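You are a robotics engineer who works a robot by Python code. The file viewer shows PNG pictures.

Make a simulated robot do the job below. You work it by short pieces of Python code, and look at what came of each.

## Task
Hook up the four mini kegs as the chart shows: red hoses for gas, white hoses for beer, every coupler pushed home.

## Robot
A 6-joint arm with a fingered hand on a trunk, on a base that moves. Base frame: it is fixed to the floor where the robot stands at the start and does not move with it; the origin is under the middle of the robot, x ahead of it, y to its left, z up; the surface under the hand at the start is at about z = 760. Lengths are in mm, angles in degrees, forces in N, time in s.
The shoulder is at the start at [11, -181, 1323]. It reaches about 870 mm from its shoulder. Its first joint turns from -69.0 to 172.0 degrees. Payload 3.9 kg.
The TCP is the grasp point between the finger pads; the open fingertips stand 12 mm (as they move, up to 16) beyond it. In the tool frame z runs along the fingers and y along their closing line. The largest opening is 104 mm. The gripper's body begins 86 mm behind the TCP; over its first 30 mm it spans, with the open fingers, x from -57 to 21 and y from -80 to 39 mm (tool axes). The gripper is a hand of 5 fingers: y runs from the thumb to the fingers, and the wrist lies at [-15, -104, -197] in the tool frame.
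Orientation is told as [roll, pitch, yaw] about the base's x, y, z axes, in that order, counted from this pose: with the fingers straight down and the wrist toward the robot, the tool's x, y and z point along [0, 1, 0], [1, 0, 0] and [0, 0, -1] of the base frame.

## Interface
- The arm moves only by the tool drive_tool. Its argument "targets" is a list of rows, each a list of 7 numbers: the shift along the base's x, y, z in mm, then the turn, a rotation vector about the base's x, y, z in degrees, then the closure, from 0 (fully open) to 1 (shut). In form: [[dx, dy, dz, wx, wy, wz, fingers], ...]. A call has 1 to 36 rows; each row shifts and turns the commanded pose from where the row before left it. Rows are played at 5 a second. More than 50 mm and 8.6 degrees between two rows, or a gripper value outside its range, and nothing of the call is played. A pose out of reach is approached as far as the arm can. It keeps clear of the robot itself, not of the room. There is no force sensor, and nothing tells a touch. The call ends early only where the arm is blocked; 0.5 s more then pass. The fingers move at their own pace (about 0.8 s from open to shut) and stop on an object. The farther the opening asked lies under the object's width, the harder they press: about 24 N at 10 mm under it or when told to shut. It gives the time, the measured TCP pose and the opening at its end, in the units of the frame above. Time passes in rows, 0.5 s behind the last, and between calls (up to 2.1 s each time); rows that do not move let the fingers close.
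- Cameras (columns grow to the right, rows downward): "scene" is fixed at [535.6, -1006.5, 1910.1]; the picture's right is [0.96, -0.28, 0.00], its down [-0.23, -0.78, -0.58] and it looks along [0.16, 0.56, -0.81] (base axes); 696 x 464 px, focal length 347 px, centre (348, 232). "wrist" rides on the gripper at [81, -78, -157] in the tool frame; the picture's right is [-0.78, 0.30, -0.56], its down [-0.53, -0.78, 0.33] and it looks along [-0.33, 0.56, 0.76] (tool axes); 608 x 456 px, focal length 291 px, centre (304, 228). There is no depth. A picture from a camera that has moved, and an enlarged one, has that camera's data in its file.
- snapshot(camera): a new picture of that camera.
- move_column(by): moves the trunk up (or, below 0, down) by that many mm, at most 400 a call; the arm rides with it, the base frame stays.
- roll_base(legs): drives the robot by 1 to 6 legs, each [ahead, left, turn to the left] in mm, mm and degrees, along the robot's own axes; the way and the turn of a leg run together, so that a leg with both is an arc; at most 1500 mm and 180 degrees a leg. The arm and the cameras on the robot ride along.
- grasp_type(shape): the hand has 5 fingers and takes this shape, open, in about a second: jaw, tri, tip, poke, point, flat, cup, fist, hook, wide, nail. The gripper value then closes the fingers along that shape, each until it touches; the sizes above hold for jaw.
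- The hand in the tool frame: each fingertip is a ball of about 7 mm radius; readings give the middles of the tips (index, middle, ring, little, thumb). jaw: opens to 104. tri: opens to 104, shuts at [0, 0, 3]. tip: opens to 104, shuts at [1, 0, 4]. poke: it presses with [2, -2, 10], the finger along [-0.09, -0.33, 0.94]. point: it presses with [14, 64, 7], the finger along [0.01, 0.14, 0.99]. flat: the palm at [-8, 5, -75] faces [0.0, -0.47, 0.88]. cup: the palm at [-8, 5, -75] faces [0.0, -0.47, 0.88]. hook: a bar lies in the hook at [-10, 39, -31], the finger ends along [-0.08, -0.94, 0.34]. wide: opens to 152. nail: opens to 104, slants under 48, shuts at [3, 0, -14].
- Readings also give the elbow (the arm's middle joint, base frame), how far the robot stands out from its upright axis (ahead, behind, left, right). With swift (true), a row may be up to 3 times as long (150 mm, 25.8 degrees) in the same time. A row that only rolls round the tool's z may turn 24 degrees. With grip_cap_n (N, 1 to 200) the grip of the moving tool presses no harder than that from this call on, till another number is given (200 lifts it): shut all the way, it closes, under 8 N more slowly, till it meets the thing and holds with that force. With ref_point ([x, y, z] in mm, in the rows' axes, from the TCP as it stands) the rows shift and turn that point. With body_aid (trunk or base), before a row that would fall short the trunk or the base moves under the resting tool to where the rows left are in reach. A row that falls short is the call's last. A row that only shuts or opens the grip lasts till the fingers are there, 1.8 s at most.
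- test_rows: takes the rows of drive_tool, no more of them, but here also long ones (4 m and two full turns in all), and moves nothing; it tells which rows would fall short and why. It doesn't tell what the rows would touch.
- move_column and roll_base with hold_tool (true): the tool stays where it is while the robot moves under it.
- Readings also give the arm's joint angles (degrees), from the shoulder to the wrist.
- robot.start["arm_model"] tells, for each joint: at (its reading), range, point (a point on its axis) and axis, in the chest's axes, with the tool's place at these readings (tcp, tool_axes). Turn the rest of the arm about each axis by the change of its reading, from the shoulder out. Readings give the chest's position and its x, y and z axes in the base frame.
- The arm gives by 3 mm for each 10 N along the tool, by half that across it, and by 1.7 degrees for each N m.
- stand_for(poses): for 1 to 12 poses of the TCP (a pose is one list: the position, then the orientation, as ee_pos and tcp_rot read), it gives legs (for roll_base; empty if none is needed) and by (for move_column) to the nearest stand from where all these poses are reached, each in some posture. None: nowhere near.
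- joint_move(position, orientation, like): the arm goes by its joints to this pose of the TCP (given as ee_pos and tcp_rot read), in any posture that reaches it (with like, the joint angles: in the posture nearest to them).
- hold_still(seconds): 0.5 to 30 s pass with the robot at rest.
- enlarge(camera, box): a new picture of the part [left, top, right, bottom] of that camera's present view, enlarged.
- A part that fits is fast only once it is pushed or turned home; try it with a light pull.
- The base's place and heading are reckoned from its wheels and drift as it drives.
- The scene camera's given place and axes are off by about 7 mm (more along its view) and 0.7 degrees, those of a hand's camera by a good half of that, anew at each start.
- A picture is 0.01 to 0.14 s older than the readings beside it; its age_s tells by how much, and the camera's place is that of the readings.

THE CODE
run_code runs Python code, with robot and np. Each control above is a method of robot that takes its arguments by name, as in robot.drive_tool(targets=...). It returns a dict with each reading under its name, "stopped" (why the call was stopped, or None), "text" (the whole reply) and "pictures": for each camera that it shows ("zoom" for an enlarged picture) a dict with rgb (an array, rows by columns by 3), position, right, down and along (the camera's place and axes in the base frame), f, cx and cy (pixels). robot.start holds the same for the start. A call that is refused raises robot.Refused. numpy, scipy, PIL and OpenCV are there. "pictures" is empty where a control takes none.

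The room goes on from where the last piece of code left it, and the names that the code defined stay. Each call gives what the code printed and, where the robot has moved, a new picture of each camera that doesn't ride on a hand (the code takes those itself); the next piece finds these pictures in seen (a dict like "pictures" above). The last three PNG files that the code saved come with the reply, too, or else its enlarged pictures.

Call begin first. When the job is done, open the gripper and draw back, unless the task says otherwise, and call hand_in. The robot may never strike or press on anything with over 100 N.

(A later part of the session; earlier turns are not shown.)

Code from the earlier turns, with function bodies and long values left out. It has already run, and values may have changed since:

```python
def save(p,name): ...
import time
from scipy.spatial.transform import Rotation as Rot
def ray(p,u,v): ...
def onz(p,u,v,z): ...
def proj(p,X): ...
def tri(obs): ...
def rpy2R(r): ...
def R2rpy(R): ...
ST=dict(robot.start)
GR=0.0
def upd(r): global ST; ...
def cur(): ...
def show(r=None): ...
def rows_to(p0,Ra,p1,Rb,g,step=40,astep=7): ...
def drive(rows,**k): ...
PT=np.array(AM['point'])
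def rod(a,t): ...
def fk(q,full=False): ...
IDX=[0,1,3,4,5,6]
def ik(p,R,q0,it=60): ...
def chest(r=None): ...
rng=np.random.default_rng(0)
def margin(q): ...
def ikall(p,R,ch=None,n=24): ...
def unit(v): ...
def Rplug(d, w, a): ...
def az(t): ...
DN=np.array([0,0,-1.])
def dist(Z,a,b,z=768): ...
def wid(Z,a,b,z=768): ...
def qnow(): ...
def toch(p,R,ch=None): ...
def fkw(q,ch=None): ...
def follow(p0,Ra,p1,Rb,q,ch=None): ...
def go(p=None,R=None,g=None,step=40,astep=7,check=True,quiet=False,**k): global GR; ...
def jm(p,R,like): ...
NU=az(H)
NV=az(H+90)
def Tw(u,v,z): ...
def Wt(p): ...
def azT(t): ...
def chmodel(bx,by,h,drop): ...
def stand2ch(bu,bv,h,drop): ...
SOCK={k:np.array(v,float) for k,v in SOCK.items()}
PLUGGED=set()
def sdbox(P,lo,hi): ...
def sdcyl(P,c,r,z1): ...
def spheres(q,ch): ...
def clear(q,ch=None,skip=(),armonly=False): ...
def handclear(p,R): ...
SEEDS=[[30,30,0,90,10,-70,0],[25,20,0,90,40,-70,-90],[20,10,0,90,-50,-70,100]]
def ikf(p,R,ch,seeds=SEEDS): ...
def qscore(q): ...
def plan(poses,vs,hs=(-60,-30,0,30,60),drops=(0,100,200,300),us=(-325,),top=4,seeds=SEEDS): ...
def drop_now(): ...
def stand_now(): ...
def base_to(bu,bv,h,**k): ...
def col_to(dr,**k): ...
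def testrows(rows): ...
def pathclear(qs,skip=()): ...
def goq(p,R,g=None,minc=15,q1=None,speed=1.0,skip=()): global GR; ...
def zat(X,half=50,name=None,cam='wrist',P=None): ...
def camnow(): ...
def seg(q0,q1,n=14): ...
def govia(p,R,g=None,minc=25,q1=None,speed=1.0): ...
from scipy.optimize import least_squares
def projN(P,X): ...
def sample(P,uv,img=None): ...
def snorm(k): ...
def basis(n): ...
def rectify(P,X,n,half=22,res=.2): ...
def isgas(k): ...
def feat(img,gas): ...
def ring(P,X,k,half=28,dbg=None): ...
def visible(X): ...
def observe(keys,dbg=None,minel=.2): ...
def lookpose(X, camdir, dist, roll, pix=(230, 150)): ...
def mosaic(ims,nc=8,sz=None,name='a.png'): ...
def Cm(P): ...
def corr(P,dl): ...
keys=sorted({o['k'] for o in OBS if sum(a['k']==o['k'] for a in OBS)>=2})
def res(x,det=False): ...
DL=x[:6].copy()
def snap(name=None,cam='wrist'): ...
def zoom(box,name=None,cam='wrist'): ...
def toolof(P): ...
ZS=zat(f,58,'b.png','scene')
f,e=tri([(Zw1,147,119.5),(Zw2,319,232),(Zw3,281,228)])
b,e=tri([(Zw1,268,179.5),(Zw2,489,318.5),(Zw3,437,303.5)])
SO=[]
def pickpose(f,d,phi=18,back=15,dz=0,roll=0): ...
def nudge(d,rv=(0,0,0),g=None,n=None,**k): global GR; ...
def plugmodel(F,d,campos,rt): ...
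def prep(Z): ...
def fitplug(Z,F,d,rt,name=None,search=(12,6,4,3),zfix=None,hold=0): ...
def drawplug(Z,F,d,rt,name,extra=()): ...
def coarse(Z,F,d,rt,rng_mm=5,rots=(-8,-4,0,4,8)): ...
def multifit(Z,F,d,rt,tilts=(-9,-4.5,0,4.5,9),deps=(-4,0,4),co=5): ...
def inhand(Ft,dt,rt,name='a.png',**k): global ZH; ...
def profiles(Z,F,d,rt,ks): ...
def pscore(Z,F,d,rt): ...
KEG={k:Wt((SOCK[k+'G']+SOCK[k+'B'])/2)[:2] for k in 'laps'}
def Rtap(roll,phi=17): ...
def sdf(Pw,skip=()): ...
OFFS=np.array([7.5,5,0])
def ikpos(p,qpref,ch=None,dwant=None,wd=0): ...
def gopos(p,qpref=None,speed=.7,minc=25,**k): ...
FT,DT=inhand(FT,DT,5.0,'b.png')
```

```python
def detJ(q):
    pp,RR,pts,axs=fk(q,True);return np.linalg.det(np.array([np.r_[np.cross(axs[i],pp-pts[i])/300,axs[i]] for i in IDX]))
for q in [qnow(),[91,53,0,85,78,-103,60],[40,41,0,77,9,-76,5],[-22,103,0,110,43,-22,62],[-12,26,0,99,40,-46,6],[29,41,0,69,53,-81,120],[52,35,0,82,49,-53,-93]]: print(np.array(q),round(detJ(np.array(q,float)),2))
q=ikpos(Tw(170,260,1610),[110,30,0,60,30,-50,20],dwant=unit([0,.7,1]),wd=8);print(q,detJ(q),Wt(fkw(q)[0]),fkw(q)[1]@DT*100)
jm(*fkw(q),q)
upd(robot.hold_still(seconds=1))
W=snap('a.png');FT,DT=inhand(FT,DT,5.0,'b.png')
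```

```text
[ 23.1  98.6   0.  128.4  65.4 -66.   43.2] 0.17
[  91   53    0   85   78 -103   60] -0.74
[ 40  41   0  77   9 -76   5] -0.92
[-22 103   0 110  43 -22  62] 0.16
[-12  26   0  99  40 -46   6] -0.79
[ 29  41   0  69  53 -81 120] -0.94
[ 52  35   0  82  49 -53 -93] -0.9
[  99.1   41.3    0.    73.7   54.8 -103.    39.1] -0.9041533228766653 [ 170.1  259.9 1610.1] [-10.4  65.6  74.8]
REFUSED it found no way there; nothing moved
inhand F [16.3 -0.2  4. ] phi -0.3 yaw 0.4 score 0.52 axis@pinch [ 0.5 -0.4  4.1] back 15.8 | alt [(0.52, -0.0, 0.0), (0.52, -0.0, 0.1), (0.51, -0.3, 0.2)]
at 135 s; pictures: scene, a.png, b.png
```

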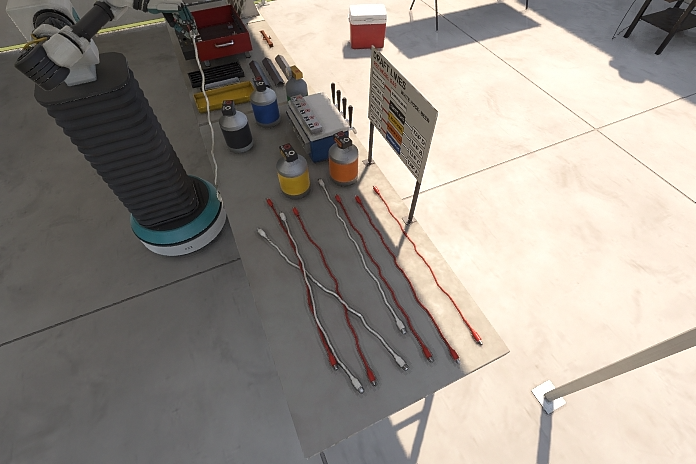

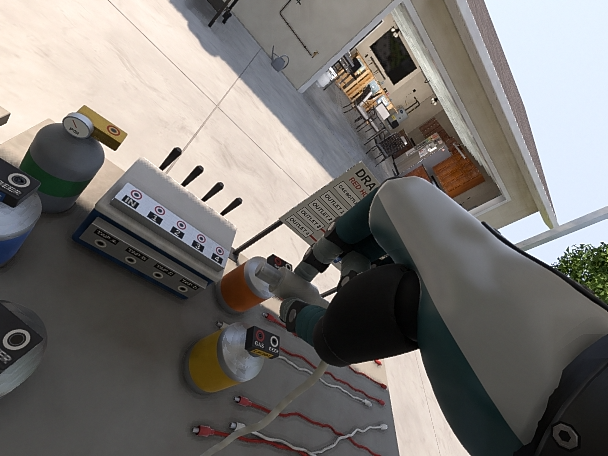

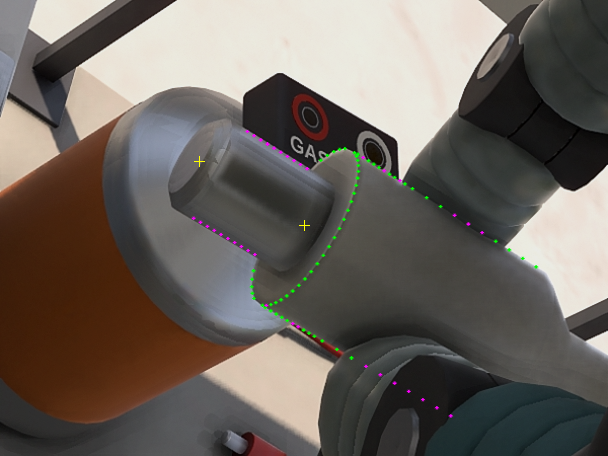

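```python
def qscore(q): return min(q[0]+66,170-q[0],(q[1]-3)*1.5,90-q[1],(q[3]-25),138-q[3],160-abs(q[4]),q[5]+113,-q[5]-12,168-abs(q[6]),(-detJ(q)-.12)*100)
def ikf(p,R,ch,seeds=SEEDS):
    pc,Rc=toch(p,R,ch)
    if np.linalg.norm(pc+Rc@[-15,-104.5,-197.3]-PT[1])>640: return None
    for s in seeds:
        q,ok=ik(pc,Rc,s,25)
        if ok and q[5]<0 and detJ(q)<0: return q
def ikpos(p,qpref,ch=None,dwant=None,wd=0):
    ch=ch or chest();qpref=np.array(qpref,float)
    def r_(x):
        q=qpref.copy();q[IDX]=x;pp,R=fkw(q,ch)
        return np.r_[(pp-p),(x-qpref[IDX])*.08,60*max(0,detJ(q)+.5),(R@DT-dwant)*wd if dwant is not None else []]
    lo=np.array([-55,12,25,-150,-100,-155]);hi=np.array([160,75,128,150,-25,155])
    x=least_squares(r_,np.clip(qpref[IDX],lo+1,hi-1),bounds=(lo,hi)).x;q=qpref.copy();q[IDX]=x;return q
print(ikall(*cur()))
q=ikpos(Tw(140,270,1400),qnow());print(q,detJ(q),Wt(fkw(q)[0]))
if jm(*fkw(q),q):
    gopos(Tw(130,260,1610),[110,30,0,60,30,-50,20],dwant=unit([0,.7,1]),wd=8)
    gopos(Tw(210,240,1620),[110,30,0,60,30,-50,20],dwant=unit([0,.7,1]),wd=8)
upd(robot.hold_still(seconds=1))
W=snap('a.png');FT,DT=inhand(FT,DT,5.0,'b.png')
```

```text
[array([ 42.5,  65.9,   0. , 126.9,  54. , -97.1,  26.6]), array([ 25.2,  94.9,   0. , 127.9,  64.9, -69.2,  40.8])]
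[ 58.   66.2   0.   96.3  88.4 -93.   39.6] -0.4893199662397762 [ 140.1  270.  1400. ]
REFUSED it found no way there; nothing moved
inhand F [16.4 -0.2  4. ] phi -0.4 yaw 0.8 score 0.51 axis@pinch [ 0.5 -0.4  4.1] back 15.8 | alt [(0.5, -3.6, 3.0), (0.5, -0.2, 0.2), (0.49, -2.0, 0.2)]
at 136 s; pictures: scene, a.png, b.png
```

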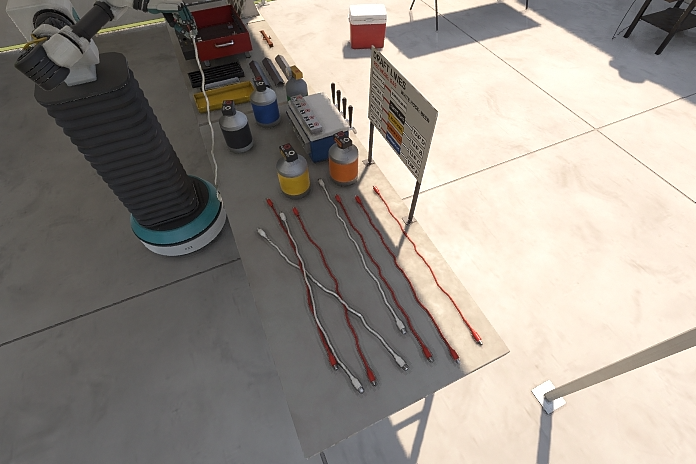

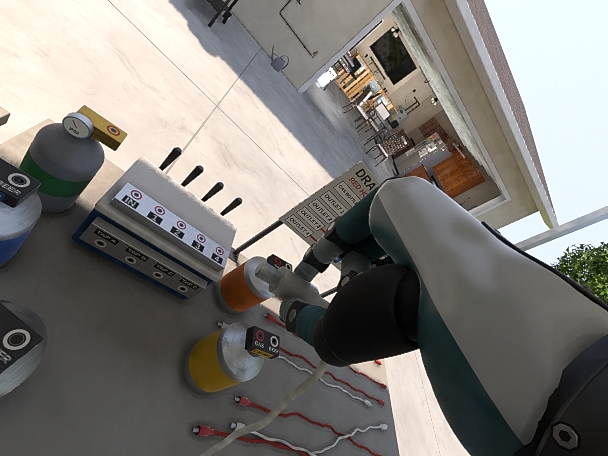

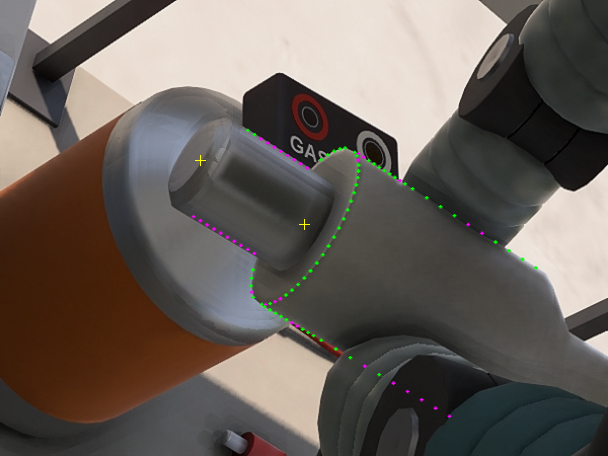

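```python
ok=jm(*cur(),[42.5,65.9,0,126.9,54,-97.1,26.6])
if not ok:
    for q in ([42.5,60,0,120,50,-90,26],[35,65,0,115,55,-75,35],[30,70,0,125,60,-70,40],[50,60,0,110,40,-70,30]):
        q=np.array(q,float);p,R=fkw(q);print(q,Wt(p),round(detJ(q),2))
        if p[2]>1200 and jm(p,R,q): break
```

```text
t 136.9 pos [375.4, 335.9, 1349.1] rot [-10.9, -19.7, 7.4] gap 9.3 q [23.3, 98.6, 0.0, 128.4, 65.6, -66.1, 43.0] base [-133.3, 682.3, 8.4] stop None
at 137 s; pictures: scene
```

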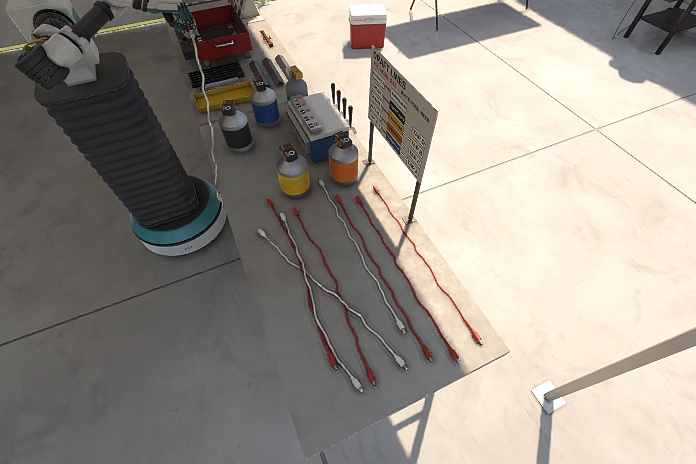

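```python
for q in ([42.5,55,0,120,50,-90,26],[35,60,0,115,55,-75,35],[50,55,0,110,40,-70,30],[55,45,0,105,30,-60,30],[45,45,0,120,30,-60,30]):
    q=np.array(q,float);p,R=fkw(q);print(q,Wt(p),round(detJ(q),2),R@DT*100)
    if p[2]>1200 and jm(p,R,q) and detJ(qnow())<0: break
print(detJ(qnow()))
```

```text
[ 42.5  55.    0.  120.   50.  -90.   26. ] [ 175.8  303.  1328.1] -0.33 [-10.8  99.4   3.2]
t 139.6 pos [429.0, 367.9, 1328.8] rot [1.0, -24.1, 6.3] gap 9.3 q [6.8, 109.5, 0.0, 122.0, 62.8, -38.5, 57.6] base [-133.3, 682.3, 8.4] stop None
[ 35.  60.   0. 115.  55. -75.  35.] [ 202.2  294.5 1301.6] -0.33 [-7.4 96.6 24.6]
t 140.9 pos [456.8, 363.4, 1300.9] rot [14.9, -24.3, -1.3] gap 9.3 q [-0.3, 107.6, 0.0, 116.3, 61.1, -28.1, 66.4] base [-133.2, 682.3, 8.4] stop None
[ 50.  55.   0. 110.  40. -70.  30.] [ 217.6  244.7 1446.1] -0.41 [-1.5 98.4 17.9]
t 142.5 pos [478.7, 314.7, 1446.7] rot [13.9, -46.7, -9.1] gap 9.3 q [7.2, 107.9, 0.0, 109.2, 33.4, -25.5, 86.1] base [-133.3, 682.3, 8.4] stop None
[ 55.  45.   0. 105.  30. -60.  30.] [ 250.5  255.5 1494.7] -0.57 [-6.4 96.2 26.7]
t 145.0 pos [510.3, 331.2, 1495.4] rot [28.5, -57.7, -20.5] gap 9.3 q [-3.7, 118.2, 0.0, 93.2, -26.9, -16.1, 159.3] base [-133.3, 682.3, 8.4] stop None
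[ 45.  45.   0. 120.  30. -60.  30.] [ 222.9  338.  1462. ] -0.39 [-18.6  97.4  12.9]
t 146.4 pos [470.0, 408.7, 1462.1] rot [13.7, -61.1, -1.3] gap 9.3 q [-0.2, 112.6, 0.0, 109.4, -22.6, -23.4, 140.3] base [-133.3, 682.3, 8.4] stop None
0.17511520038175307
at 147 s; pictures: scene
```

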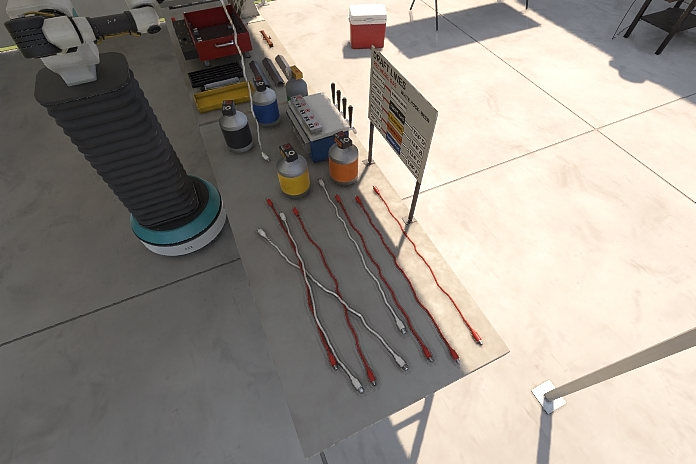

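```python
def qrows(qs_way,speed=1.0):
    ch=chest();P=[]
    for a,b_ in zip(qs_way[:-1],qs_way[1:]): P+=[fkw(a+(b_-a)*i/40,ch) for i in range(40)]
    P.append(fkw(qs_way[-1],ch));N=len(P)-1;p0,Ra=cur()
    e0=p0-P[0][0];r0=Rot.from_matrix(Ra@P[0][1].T).as_rotvec()
    P=[(pp+e0*(1-i/N),Rot.from_rotvec(r0*(1-i/N)).as_matrix()@RR) for i,(pp,RR) in enumerate(P)]
    rows=[];last=P[0]
    for i in range(1,N+1):
        nx=P[min(i+1,N)]
        if np.linalg.norm(nx[0]-last[0])>45*speed or Rot.from_matrix(nx[1]@last[1].T).magnitude()>np.radians(8*speed) or i==N:
            rows+=rows_to(*last,*P[i],GR,49,8.5);last=P[i]
    return rows,np.array([p for p,R in P])
qT=ikpos(Tw(230,230,1560),[110,30,0,60,30,-60,20]);print(qT,detJ(qT))
for q in ([23,98,0,128,65,-66,43],[0,88,0,130,71,-71,41],[10,92,0,110,0,-50,100],[10,80,0,110,0,-50,100]): print(round(detJ(np.array(q,float)),2))
found=[];t0=time.time()
for k in range(400):
    qa=qnow()+(qT-qnow())*rng.uniform(.1,.5)+rng.normal(0,1,7)*[20,8,0,10,25,15,25]
    if qa[5]>-20 or qa[3]>135 or abs(qa[6])>160: continue
    rows,PP=qrows([qnow(),qa,qT]);T=Wt(PP)
    if len(rows)>36 or T[:,2].min()<1330 or T[:,0].max()>380 or T[:,0].min()<100 or T[:,1].min()<50 or T[:,1].max()>450: continue
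    t=testrows(rows)
    if t is None: found.append((qa,rows));print('ok',qa,len(rows))
    elif k<30: print(t[:100])
    if len(found)>=3 or time.time()-t0>60: break
print(k,len(found))
```

```text
[100.   35.    0.   62.5  36.8 -99.2  17.6] -0.9714446740491126
0.16
0.04
0.2
0.04
ok [ 45.6  79.7   0.   98.8  75.9 -88.9  76.2] 23
ok [ 54.3  77.3   0.  106.4  47.4 -68.  101.8] 20
ok [  7.5  89.1   0.  117.5  23.8 -31.4  89.7] 15
43 3
at 151 s; pictures: scene
```

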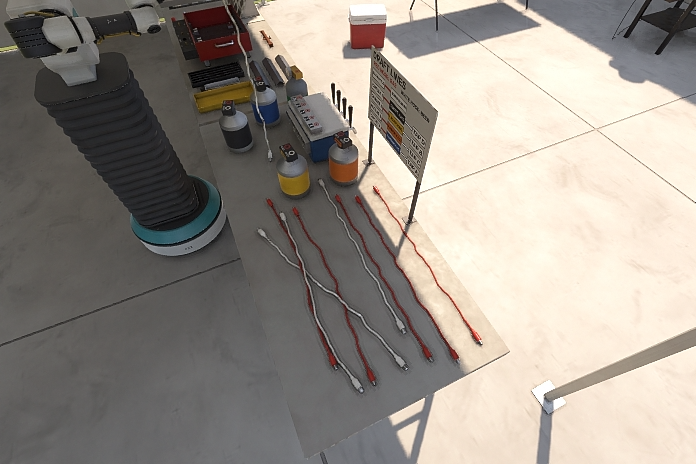

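```python
for s in ikall(*fkw(qT),n=40): print(s,round(detJ(s),2))
r=drive(found[0][1]);show();print(detJ(qnow()))
```

```text
[100.   35.    0.   62.6  36.9 -99.2  17.6] -0.97
[-14.7 133.6   0.   54.    0.9  45.3 165.3] -0.78
t 159.3 pos [494.7, 302.0, 1562.0] rot [35.9, -23.7, -13.7] gap 8.8 q [100.7, 34.3, 0.0, 62.4, 36.2, -99.3, 17.8] base [-133.3, 682.3, 8.4] stop None
-0.9818623575960513
at 159 s; pictures: scene
```

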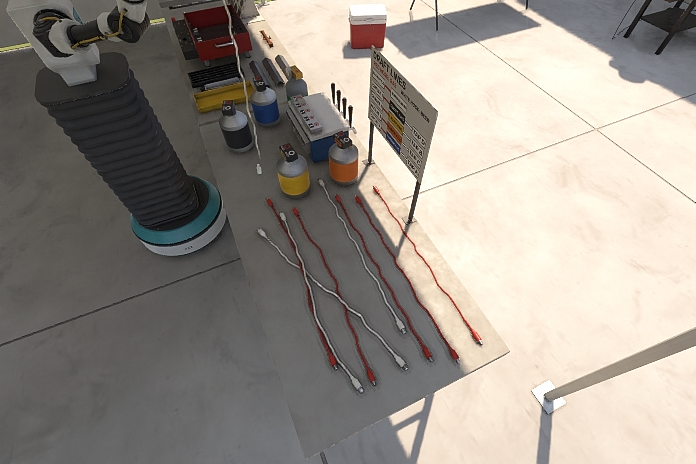

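```python
upd(robot.hold_still(seconds=1))
Zs=zoom([200,100,340,195],'a.png','scene');FT,DT=inhand(FT,DT,5.0,'b.png',tilts=(-20,-15,-10,-5,0,5,10,15,20),deps=(0,),co=7);print(ST['fingertips'])
print('plugdir',Wt(cur()[1]@DT+NU*300.7)*100, Wt(cur()[0]))
W=snap('c.png')
```

```text
inhand F [10.   0.6  0.4] phi 3.3 yaw -9.6 score 0.4 axis@pinch [ 1.1  2.1 -0.1] back 9.1 | alt [(0.38, -1.7, 13.9), (0.37, 0.0, 5.2), (0.36, -0.2, 6.9)]
[[1.5, 11.2, 4.5], [-9.3, -2.3, -59.2], [-25.4, -4.0, -66.8], [-37.4, -4.6, -70.2], [1.5, -14.0, 2.2]]
plugdir [-2.8 90.8 41.9] [ 231.7  229.2 1561.5]
at 166 s; pictures: scene, a.png, b.png, c.png
```

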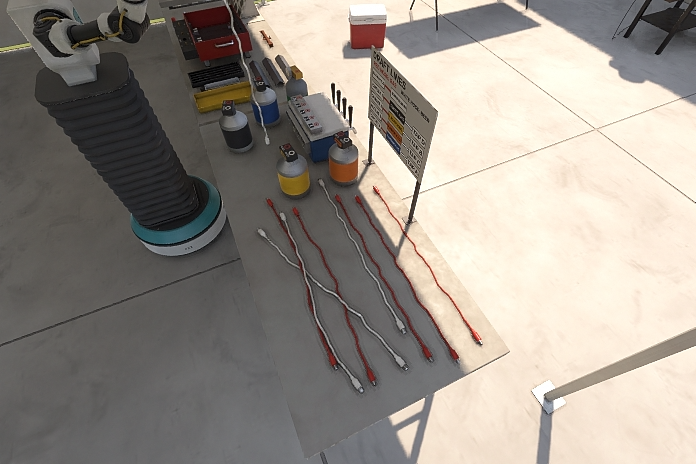

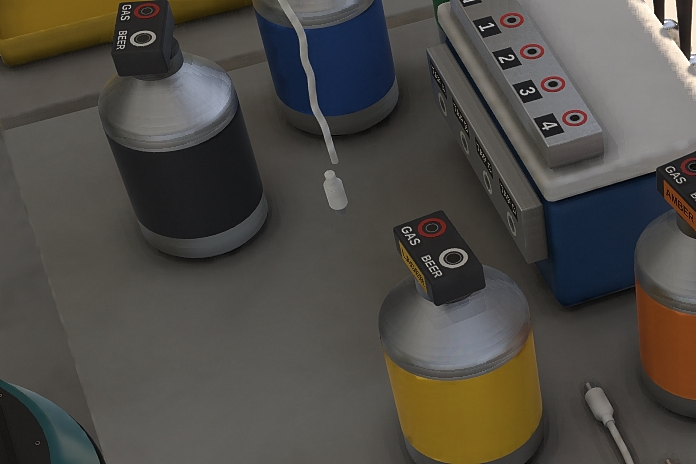

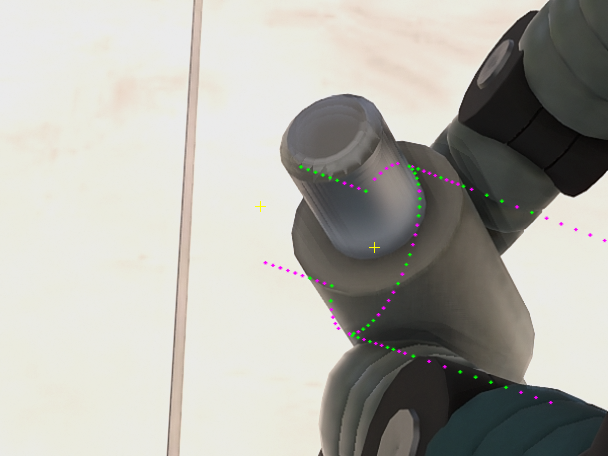

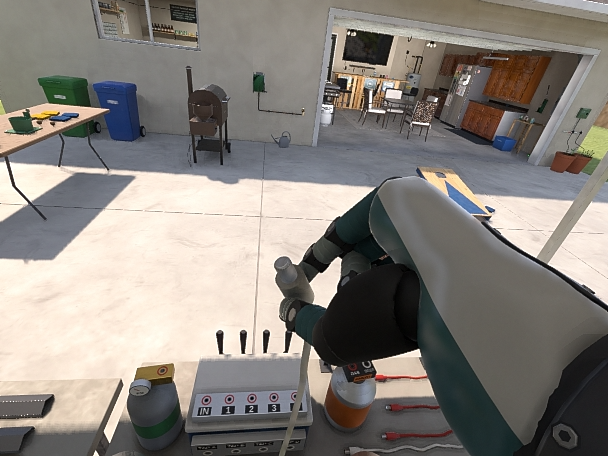

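```python
def laypath(pts,qpref,dwants=None,wd=6,speed=.5,minc=8):
    qs=[qnow()]
    for i,p in enumerate(pts):
        q=ikpos(p,.6*qs[-1]+.4*np.array(qpref,float),dwant=None if dwants is None else dwants[i],wd=wd);qs.append(q)
        if np.linalg.norm(fkw(q)[0]-p)>20: print('far',i,fkw(q)[0]-p);return False
    c=min(pathclear(seg(a,b_,5)) for a,b_ in zip(qs[:-1],qs[1:]))
    if c[0]<minc: print('clear',c);return False
    rows,PP=qrows(qs,speed)
    t=testrows(rows)
    if t: print(t);return False
    drive(rows);show();print('  T',Wt(cur()[0]));return True
DT=np.array([1.,0,0])
laypath([Tw(310,280,1560),Tw(320,280,1515)],[100,30,0,60,30,-80,20],speed=.2)
upd(robot.hold_still(seconds=4))
Zs=zoom([200,100,340,195],'a.png','scene')
```

```text
t 173.2 pos [573.4, 365.8, 1514.2] rot [38.0, -23.6, -14.2] gap 8.8 q [93.7, 27.1, 0.0, 59.2, 32.6, -87.3, 19.7] base [-133.3, 682.3, 8.4] stop None
  T [ 318.8  280.8 1514.2]
at 178 s; pictures: scene, a.png
```

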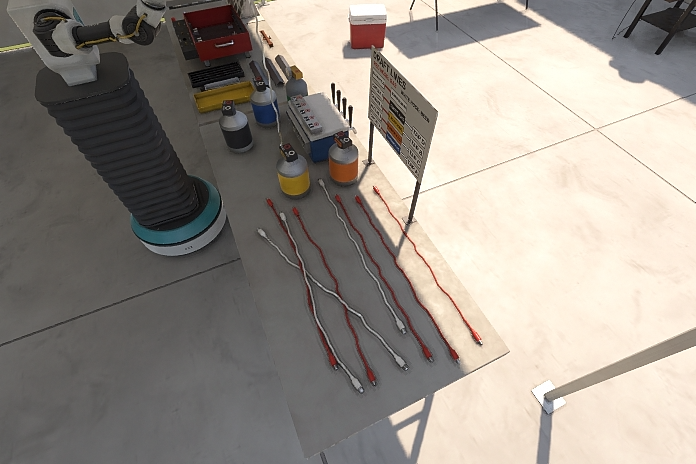

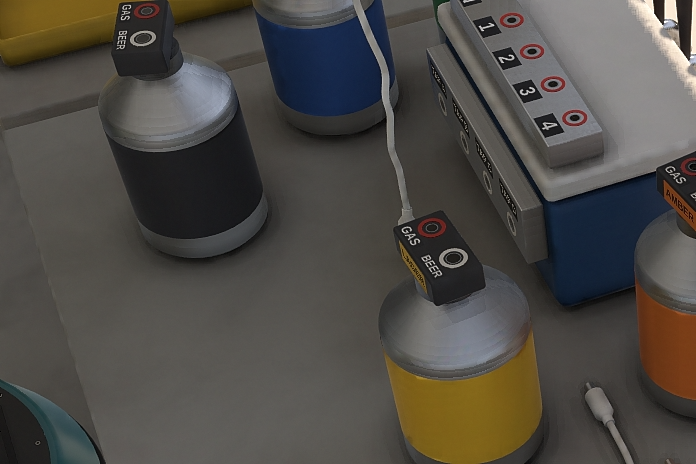

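```python
laypath([Tw(230,270,1490),Tw(170,260,1400),Tw(120,235,1290),Tw(90,190,1180)],[50,35,0,85,30,-80,20],speed=.45)
Zs=zoom([180,80,340,210],'a.png','scene')
```

```text
t 184.8 pos [360.9, 244.8, 1179.1] rot [31.2, 14.8, 12.2] gap 9.0 q [35.5, 69.2, 0.0, 80.8, 93.8, -100.0, 11.5] base [-133.3, 682.3, 8.4] stop None
  T [  91.3  191.2 1179.1]
at 185 s; pictures: scene, a.png
```

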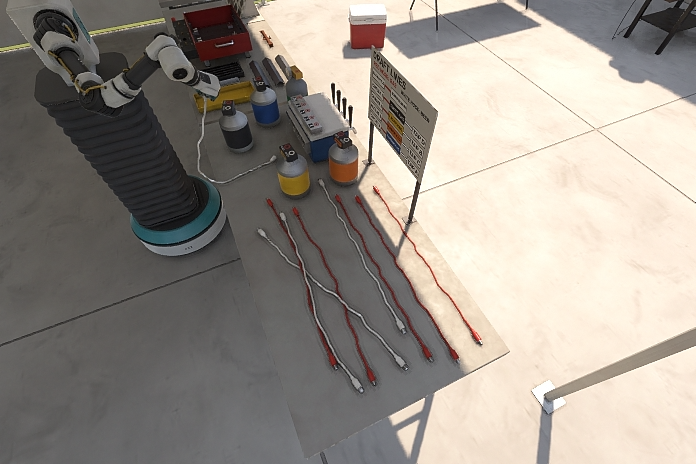

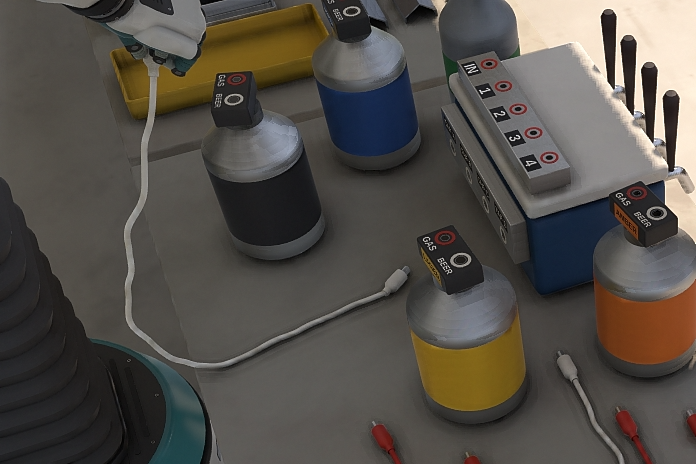

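```python
laypath([Tw(130,260,1170),Tw(110,350,1110),Tw(70,450,1040)],[20,45,0,105,40,-65,20],dwants=[azT(90)]*3,wd=15,speed=.45)
Zs=zoom([170,80,330,210],'a.png','scene');W=snap('b.png')
```

```text
t 189.3 pos [301.8, 498.5, 1039.1] rot [24.1, 15.5, 22.1] gap 9.0 q [13.0, 38.8, 0.0, 124.4, 63.9, -100.1, 29.7] base [-133.3, 682.3, 8.4] stop None
  T [  68.7  450.7 1039.1]
at 190 s; pictures: scene, a.png, b.png
```

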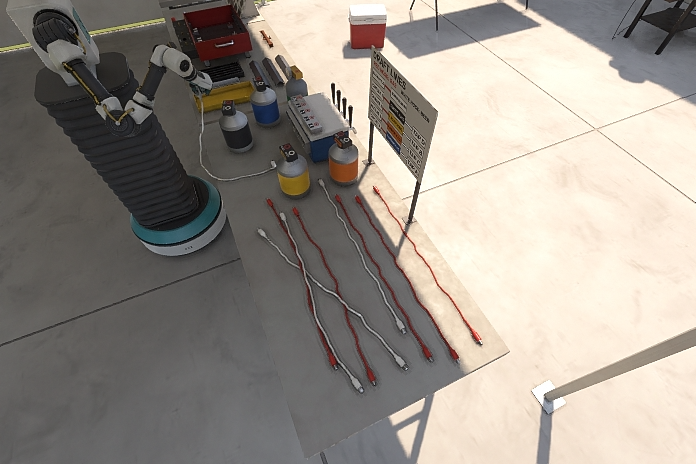

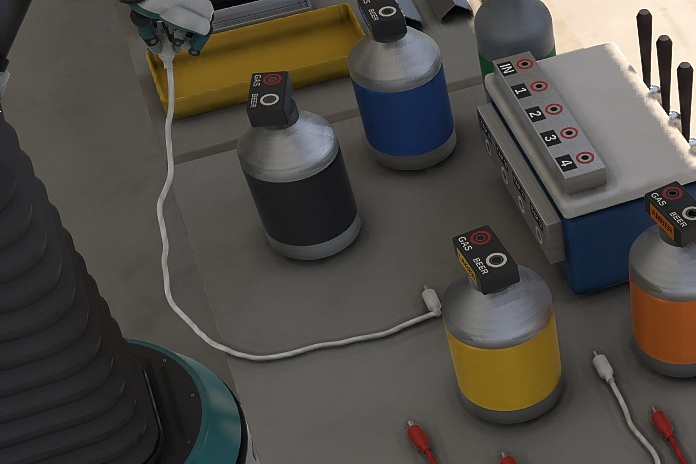

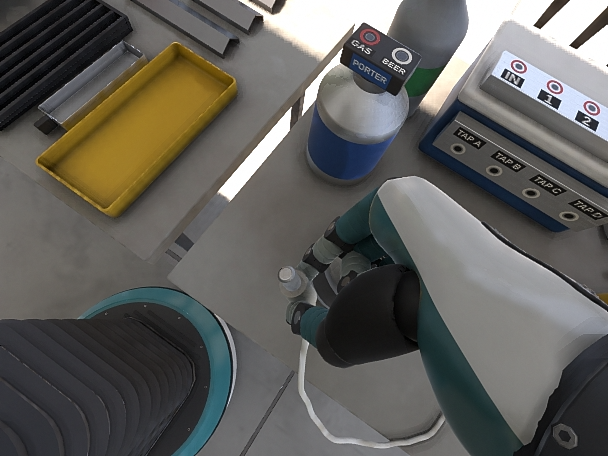

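```python
Rv=Rplug(azT(85),DN,10)
print(handclear(Tw(300,320,772),Rv))
o=plan([(Tw(300,320,772),Rv),(Tw(280,300,950),Rv)],range(300,800,100),hs=(0,30),drops=(0,100,200),seeds=SEEDS[:1])
ch=chest()
for z in (772,850,950): 
    q=ikf(Tw(300,320,z),Rv,ch);print(q, None if q is None else (qscore(q),clear(q)))
```

```text
[(-12, 'kegs', 12), (34, 'table', 8), (80, 'box', 9)]
   (13.5, 19, 27, (-325, 400, 30, 0), [[9, 16, 73, 1, -47, 40], [5, 30, 109, 13, -78, 47]])
   (13.5, 17, 27, (-325, 400, 30, 100), [[8, 21, 96, 6, -66, 43], [11, 41, 121, 23, -92, 54]])
   (13.5, 15, 27, (-325, 500, 30, 0), [[2, 28, 75, 15, -43, 38], [-16, 61, 110, 30, -56, 66]])
   (5.5, 7, 11, (-325, 600, 0, 0), [[40, 8, 35, 21, -38, -7], [31, 14, 81, 19, -74, 6]])
None None
[ 42.6  18.1   0.   41.8  29.9 -50.7 -11.2] (np.float64(16.82300032200365), (20, 'kegs', 12))
[ 40.1  20.8   0.   63.3  27.7 -68.   -1.6] (np.float64(26.767363252546946), (60, 'kegs', 7))
at 190 s; pictures: none, as the robot has not moved
```

```python
good=[o for o in SO if o['k'] in keys]
def r_(x):
    out=[]
    for o in good:
        P=corr(o['P'],x);out+=list((proj(P,SOCK[o['k']])-o['uv'])/1.0)
    P=corr(ZS,x);out+=list((proj(P,(f+b)/2)-[332.5,241])/2)
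    return np.r_[out,x/[10,10,12,.7,.7,.7]]
s=least_squares(r_,np.zeros(6));DS=s.x;print(DS*10,s.fun[:-6])
for o in SO:
    if o['k'] not in keys:
        SOCK[o['k']]=onz(corr(o['P'],DS),*o['uv'],986);print(o['k'],Wt(SOCK[o['k']]))
KEG={k:Wt((SOCK[k+'G']+SOCK[k+'B'])/2)[:2] for k in 'laps'}
S=corr(robot.start['pictures']['scene'],DS)
def snap(name=None,cam='wrist'):
    p=robot.snapshot(camera=cam)['pictures'][cam]
    if name: save(p,name)
    return corr(p,DL if cam=='wrist' else DS)
def zoom(box,name=None,cam='wrist'):
    p=robot.enlarge(camera=cam,box=[int(b) for b in box])['pictures']['zoom']
    if name: save(p,name)
    return corr(p,DL if cam=='wrist' else DS)
Zs=corr(Zs,DS)
for uv in [(427,287),(437,312),(350,340),(255,358)]: print(Wt(onz(Zs,*uv,767)))
for u_,v_,a_ in [(300,270,85),(300,300,110),(230,250,90),(320,290,100),(200,240,90)]: print(u_,v_,a_,handclear(Tw(u_,v_,772),Rplug(azT(a_),DN,15)))
```

```text
[  45.9 -128.4   -9.6   -2.    -0.7    3.9] [ 0.4  0.4  0.4  0.3  0.3  0.1  0.2 -0.1 -0.  -0.4 -0.5  0.6 -0.6  0.2 -0.  -0.3 -0.1 -0.7 -0.4  0.1  0.7 -0.4]
lG [317.5  22.  986. ]
lB [321.7 -20.  986. ]
aG [543.9   1.9 986. ]
aB [550.3 -39.7 986. ]
[272.9 214.2 767. ]
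[270.7 163.1 767. ]
[152.8 161.1 767. ]
[ 33.7 180.9 767. ]
300 270 85 [(14, 'kegs', 12), (32, 'table', 10), (81, 'box', 9)]
300 300 110 [(13, 'kegs', 12), (32, 'table', 10), (66, 'box', 6)]
230 250 90 [(22, 'kegs', 12), (32, 'table', 10), (120, 'kegl', 6)]
320 290 100 [(20, 'kegs', 12), (32, 'table', 10), (55, 'box', 6)]
200 240 90 [(32, 'table', 10), (38, 'kegs', 12), (123, 'kegl', 6)]
at 190 s; pictures: none, as the robot has not moved
```

```python
Rv=Rplug(azT(95),DN,15)
laypath([Tw(120,340,1110),Tw(220,280,1080)],[20,45,0,105,40,-65,20],dwants=[azT(90)]*2,wd=15,speed=.45)
govia(Tw(290,280,1020),Rv,speed=.5)
base_to(-328,520,25,hold_tool=True);show()
Zs=zoom([170,80,330,210],'a.png','scene')
```

```text
t 194.0 pos [476.6, 350.9, 1081.4] rot [2.1, -10.2, 7.9] gap 9.2 q [23.9, 40.8, 0.0, 102.7, 39.1, -76.1, 9.8] base [-133.3, 682.3, 8.4] stop None
  T [ 220.8  279.8 1081.4]
t 196.9 pos [545.8, 359.8, 1018.5] rot [15.1, -0.2, 12.8] gap 8.8 q [47.8, 29.6, 0.0, 60.3, 44.6, -78.4, -12.7] base [-133.3, 682.3, 8.4] stop None
stand (-325, 517, 22.2, 0.0) None
t 204.6 pos [544.7, 350.3, 1018.8] rot [15.2, -0.1, 12.7] gap 9.1 q [0.8, 61.9, 0.0, 106.2, 53.3, -59.5, 38.8] base [-97.1, 508.7, 30.4] stop None
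at 205 s; pictures: scene, a.png
```

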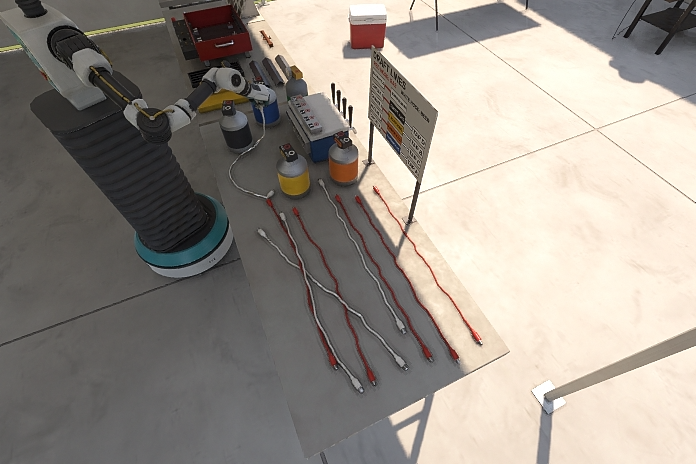

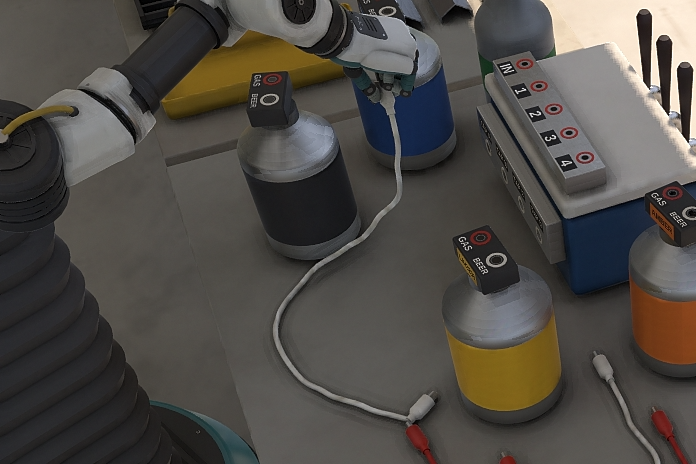

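```python
for u_,v_ in [(335,310),(340,330)]: print(handclear(Tw(u_,v_,772),Rv))
govia(Tw(330,285,900),Rv,speed=.5,minc=10) and govia(Tw(335,285,812),Rv,speed=.4,minc=10)
W=snap('a.png');Z=zat(cur()[0],70,'b.png')
```

```text
[(16, 'kegs', 12), (32, 'table', 10), (43, 'box', 5)]
[(12, 'kegs', 12), (32, 'table', 10), (38, 'box', 5)]
t 206.4 pos [584.1, 371.7, 901.5] rot [14.7, -0.1, 13.2] gap 8.8 q [14.1, 37.5, 0.0, 82.6, 41.1, -58.6, 16.2] base [-97.1, 508.7, 30.4] stop None
t 208.0 pos [588.7, 371.9, 809.1] rot [15.5, 0.1, 13.1] gap 9.1 q [18.9, 30.5, 0.0, 63.3, 42.3, -47.6, 3.0] base [-97.1, 508.7, 30.4] stop None
at 209 s; pictures: scene, a.png, b.png
```

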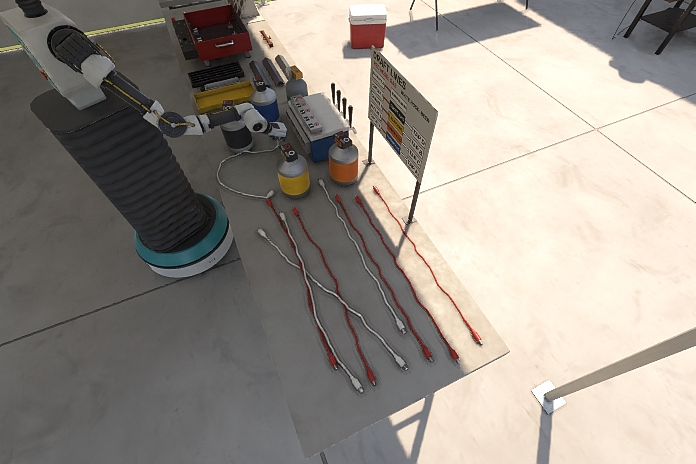

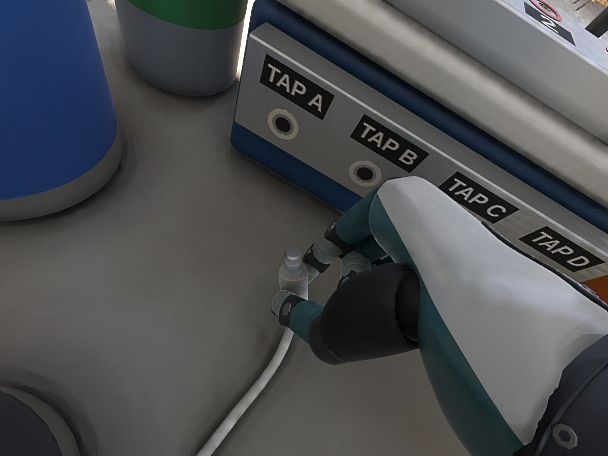

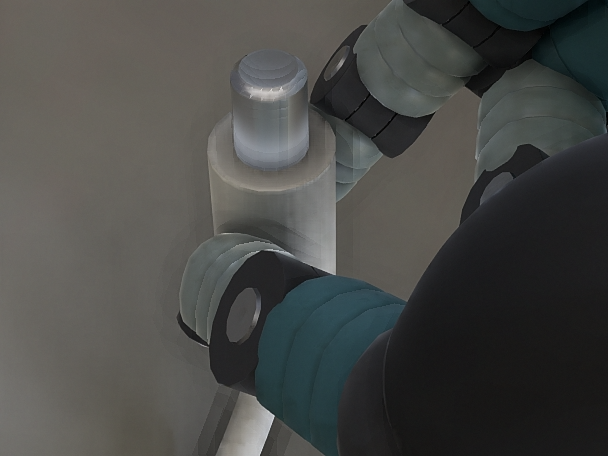

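```python
nudge(NV*6+[0,0,-14],n=3);nudge(NV*16+[0,0,-8],n=3);nudge(NV*10+[0,0,-11],n=3);show()
W=snap('a.png');Z=zat(cur()[0],70,'b.png')
```

```text
t 213.9 pos [584.1, 404.8, 778.9] rot [14.8, 0.0, 13.0] gap 9.4 q [21.9, 25.0, 0.0, 56.9, 37.5, -43.7, 1.5] base [-97.1, 508.7, 30.3] stop None
at 214 s; pictures: scene, a.png, b.png
```

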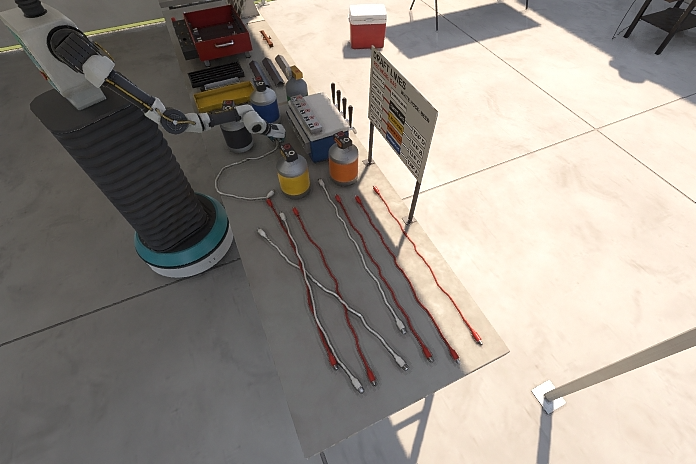

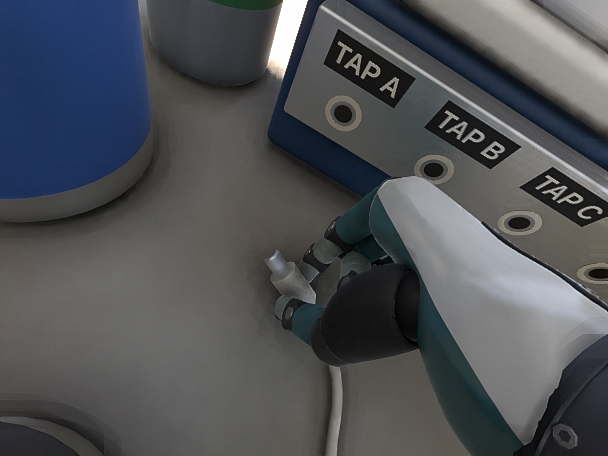

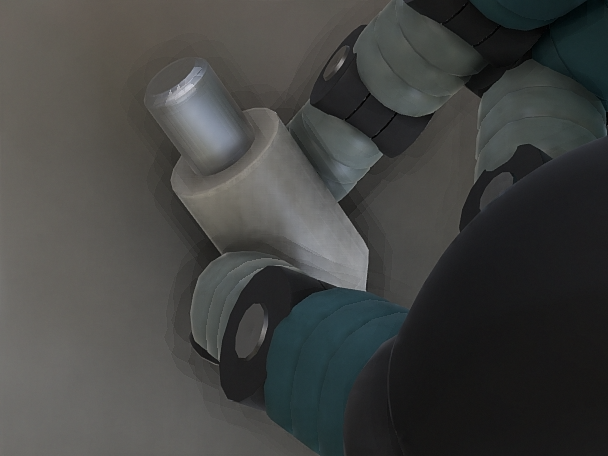

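```python
nudge(NV*4+[0,0,-5],n=2);nudge([0,0,0],g=.6);nudge([0,0,90],n=5)
upd(robot.grasp_type(shape='tri'));nudge([0,0,0],g=.62);show()
W=snap('a.png');Z=zat(Tw(335,320,769),70,'b.png')
```

```text
t 221.3 pos [582.8, 408.0, 860.7] rot [15.3, 0.0, 13.3] gap 39.9 q [17.3, 29.6, 0.0, 76.3, 35.1, -56.0, 13.4] base [-97.1, 508.7, 30.4] stop None
at 221 s; pictures: scene, a.png, b.png
```

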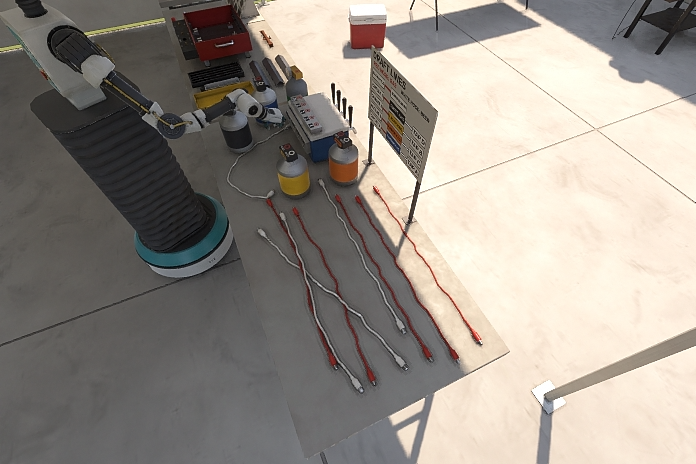

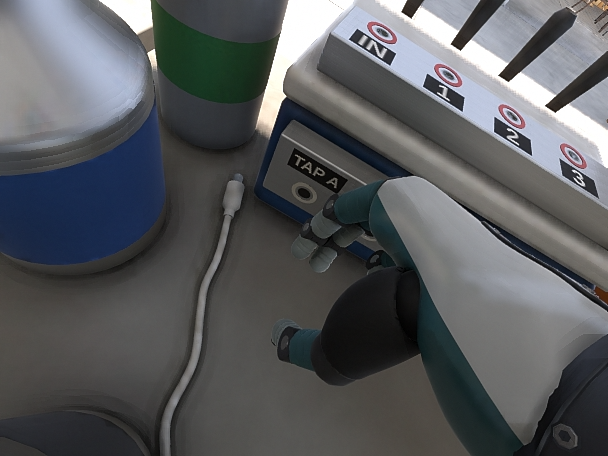

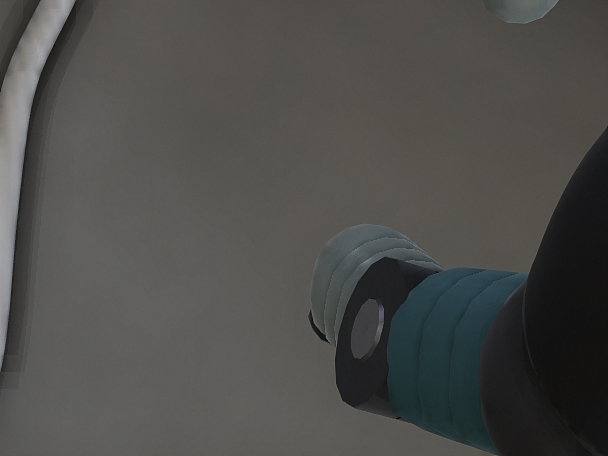

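```python
go(cur()[0]+[0,0,60]);gopos(Tw(200,150,1130),[30,35,0,95,30,-70,20])
Zs=zat(Tw(180,0,769),58,'a.png','scene')
```

```text
t 222.4 pos [584.4, 409.5, 922.6] rot [15.3, 0.0, 13.3] gap 40.2 q [17.4, 33.5, 0.0, 85.5, 36.0, -64.0, 19.0] base [-97.1, 508.7, 30.4] stop None
t 226.9 pos [475.1, 219.4, 1128.4] rot [-56.2, -12.6, -0.8] gap 40.2 q [5.7, 35.4, 0.0, 117.0, -34.8, -99.6, 6.3] base [-97.1, 508.7, 30.4] stop None
  T [ 200.7  149.8 1128.4] plugdir [ 26.6  52.1 -81.1]
at 227 s; pictures: scene, a.png
```

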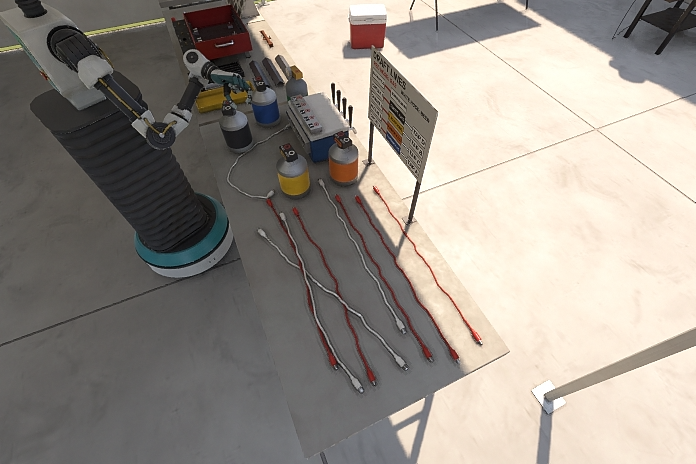

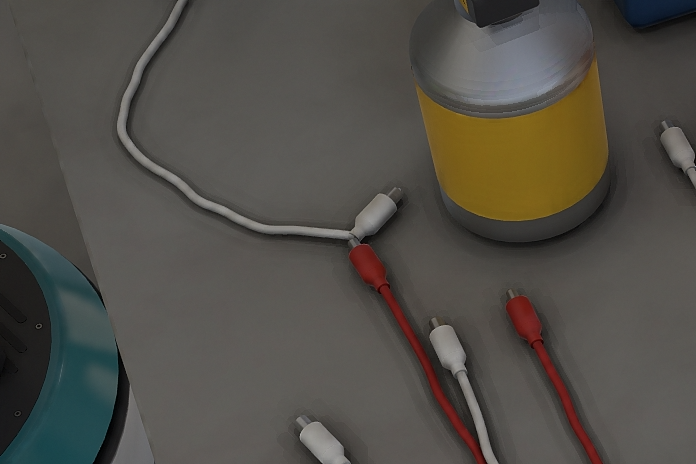

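```python
tipb=onz(Zs,399,190,769);nkb=onz(Zs,355,236,769);db=unit(tipb-nkb);fb=tipb-db*13
def azof(d): return round(float(np.degrees(np.arctan2(d@NV,d@NU))),1)
print(Wt(fb),azof(db),np.linalg.norm(tipb-nkb))
ZT=769.3
def pickpose(f,d,phi=13,back=17.3,dz=0,roll=0):
    d=unit([d[0],d[1],0]);w=DN if phi<90 else -DN
    w=Rot.from_rotvec(d*np.radians(roll)).as_matrix()@w
    R=Rplug(d,w,phi);g=np.array([f[0],f[1],ZT+.6+dz])-d*back
    return g-R@[-.3,0,3.2],R
pp,Rp=pickpose(fb,db);print(handclear(pp,Rp))
o=plan([(pp,Rp),(pp+[0,0,120],Rp)],range(0,700,100),hs=(0,25,45),drops=(0,100,200),seeds=SEEDS)
q=ikf(pp,Rp,chest());print(q,qscore(q))
```

```text
[215.2  17.9 769. ] 34.9 52.694243664661876
[(31, 'kegl', 9), (35, 'table', 10), (207, 'kegs', 12)]
   (35.1, 35, 134, (-325, 600, 0, 100), [[24, 37, 60, 17, -51, 49], [23, 46, 78, 24, -69, 53]])
   (33.4, 33, 134, (-325, 500, 0, 100), [[16, 29, 78, 5, -61, 59], [19, 37, 94, 13, -80, 60]])
   (29.9, 30, 134, (-325, 600, 0, 200), [[20, 50, 84, 27, -66, 58], [27, 60, 92, 36, -79, 60]])
   (27.2, 27, 134, (-325, 300, 25, 0), [[-12, 26, 87, -13, -61, 98], [-18, 41, 111, 1, -80, 102]])
[-14.4  46.1   0.   65.7  10.5 -36.2  91.8] 24.235788013815657
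at 227 s; pictures: none, as the robot has not moved
```

```python
def tableplug(f,d,rt,name='a.png',half=70,co=14,rots=(-12,-8,-4,0,4,8,12)):
    Z=zat(f-d*8,half);F,dd=coarse(Z,np.array([f[0],f[1],ZT]),unit([d[0],d[1],0]),rt,co,rots)
    F2=onz(Z,*proj(Z,F),ZT);dd=unit(onz(Z,*proj(Z,F-dd*20),ZT)-F2)*-1
    F,dd,q=fitplug(Z,F2,dd,rt,search=(9,5,3,2.5),zfix=ZT);drawplug(Z,F,dd,rt,name)
    F3,d3,q3=fitplug(Z,F,dd,rt,search=(4,3))
    print('plug',Wt(F),'az',azof(dd),'score',round(q,2),'free-fit z',round(F3[2],1),'tilt',round(np.degrees(np.arcsin(d3[2])),1))
    return F,unit([dd[0],dd[1],0]),Z
govia(pp+[0,0,75]-db*25,Rp,g=.62)
fb,db,Z=tableplug(fb,db,5.0)
```

```text
t 229.2 pos [492.0, 218.5, 925.3] rot [-15.8, -13.3, -6.0] gap 40.2 q [-21.4, 50.5, 0.0, 107.6, -6.3, -64.7, 63.3] base [-97.1, 508.7, 30.4] stop None
t 232.0 pos [474.5, 64.2, 847.6] rot [13.1, 0.1, -46.8] gap 40.2 q [-46.0, 72.0, 0.0, 85.9, 12.9, -35.0, 126.8] base [-97.1, 508.7, 30.4] stop None
plug [211.1   8.6 769.3] az 34.7 score 0.66 free-fit z 769.5 tilt -0.3
at 232 s; pictures: scene, a.png
```

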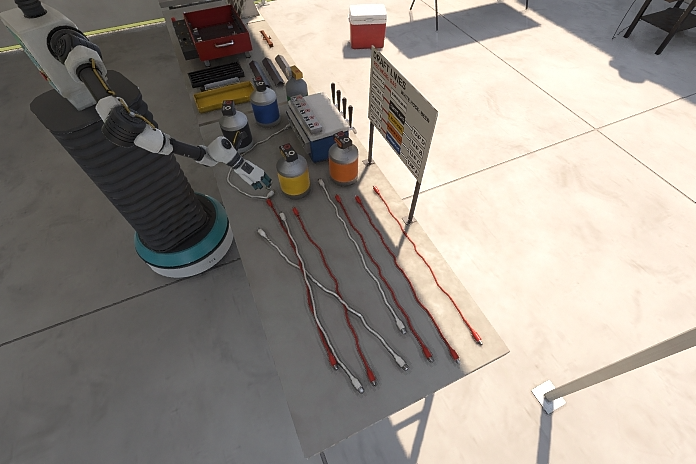

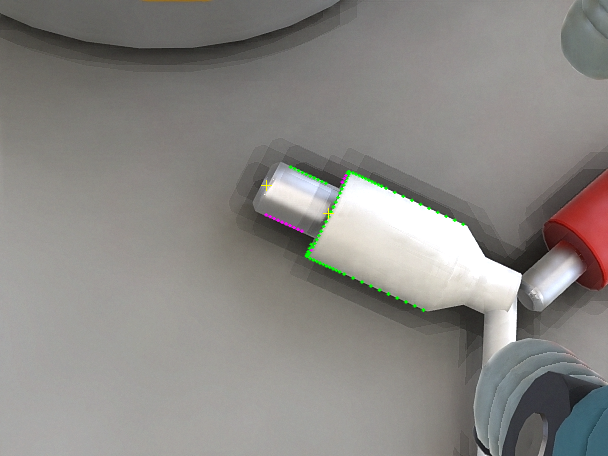

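```python
def relto(p,R,Z=None,n=None,step=15,g=None):
    p0,Ra=toolof(Z if Z is not None else snap())
    d=np.array(p)-p0;rv=Rot.from_matrix(R@Ra.T).as_rotvec(degrees=True)
    return nudge(d,rv,g=g,n=n or max(1,int(np.ceil(max(np.linalg.norm(d)/step,np.linalg.norm(rv)/5)))))
pp,Rp=pickpose(fb,db)
relto(pp+[0,0,25],Rp,Z,g=.68);fb,db,Z=tableplug(fb,db,5.0,None,co=5,rots=(-3,0,3))
pp,Rp=pickpose(fb,db);relto(pp,Rp,Z,step=8);Z=zat(cur()[0],70,'a.png');print(toolof(Z)[0]-pp,ST['fingertips'])
nudge([0,0,0],g=.8);nudge([0,0,0],g=1.);print(ST['finger_gap'],ST['fingertips'])
nudge([0,0,50],n=4);print(ST['finger_gap'],ST['fingertips'])
dphi=lambda a:np.array([np.cos(np.radians(a)),0,np.sin(np.radians(a))])
FT,DT=inhand(np.array([0,-1,3])+17.3*dphi(13),dphi(13),5.0,'b.png')
```

```text
plug [210.9   7.8 769.4] az 34.8 score 0.65 free-fit z 770.0 tilt -0.2
[ 0.3 -0.5  1.8] [[9.2, 23.9, 4.5], [-8.6, 23.8, 3.9], [-24.6, -7.0, -54.7], [-36.7, -8.6, -62.0], [0.3, -24.3, 3.0]]
11.6 [[9.0, 12.2, 4.2], [-9.1, 12.7, 3.0], [-24.7, -7.0, -60.9], [-35.7, -8.4, -65.9], [0.5, -13.4, 1.9]]
11.2 [[8.3, 12.1, 3.6], [-8.5, 13.3, 2.9], [-24.7, -3.9, -65.8], [-36.6, -6.3, -70.8], [-0.5, -12.7, 3.2]]
inhand F [14.6 -0.9  8. ] phi 12.3 yaw -3.6 score 0.53 axis@pinch [0.2 0.  4.8] back 14.8 | alt [(0.52, -0.1, 0.1), (0.51, -1.2, 0.7), (0.51, -1.4, 0.3)]
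at 239 s; pictures: scene, a.png, b.png
```

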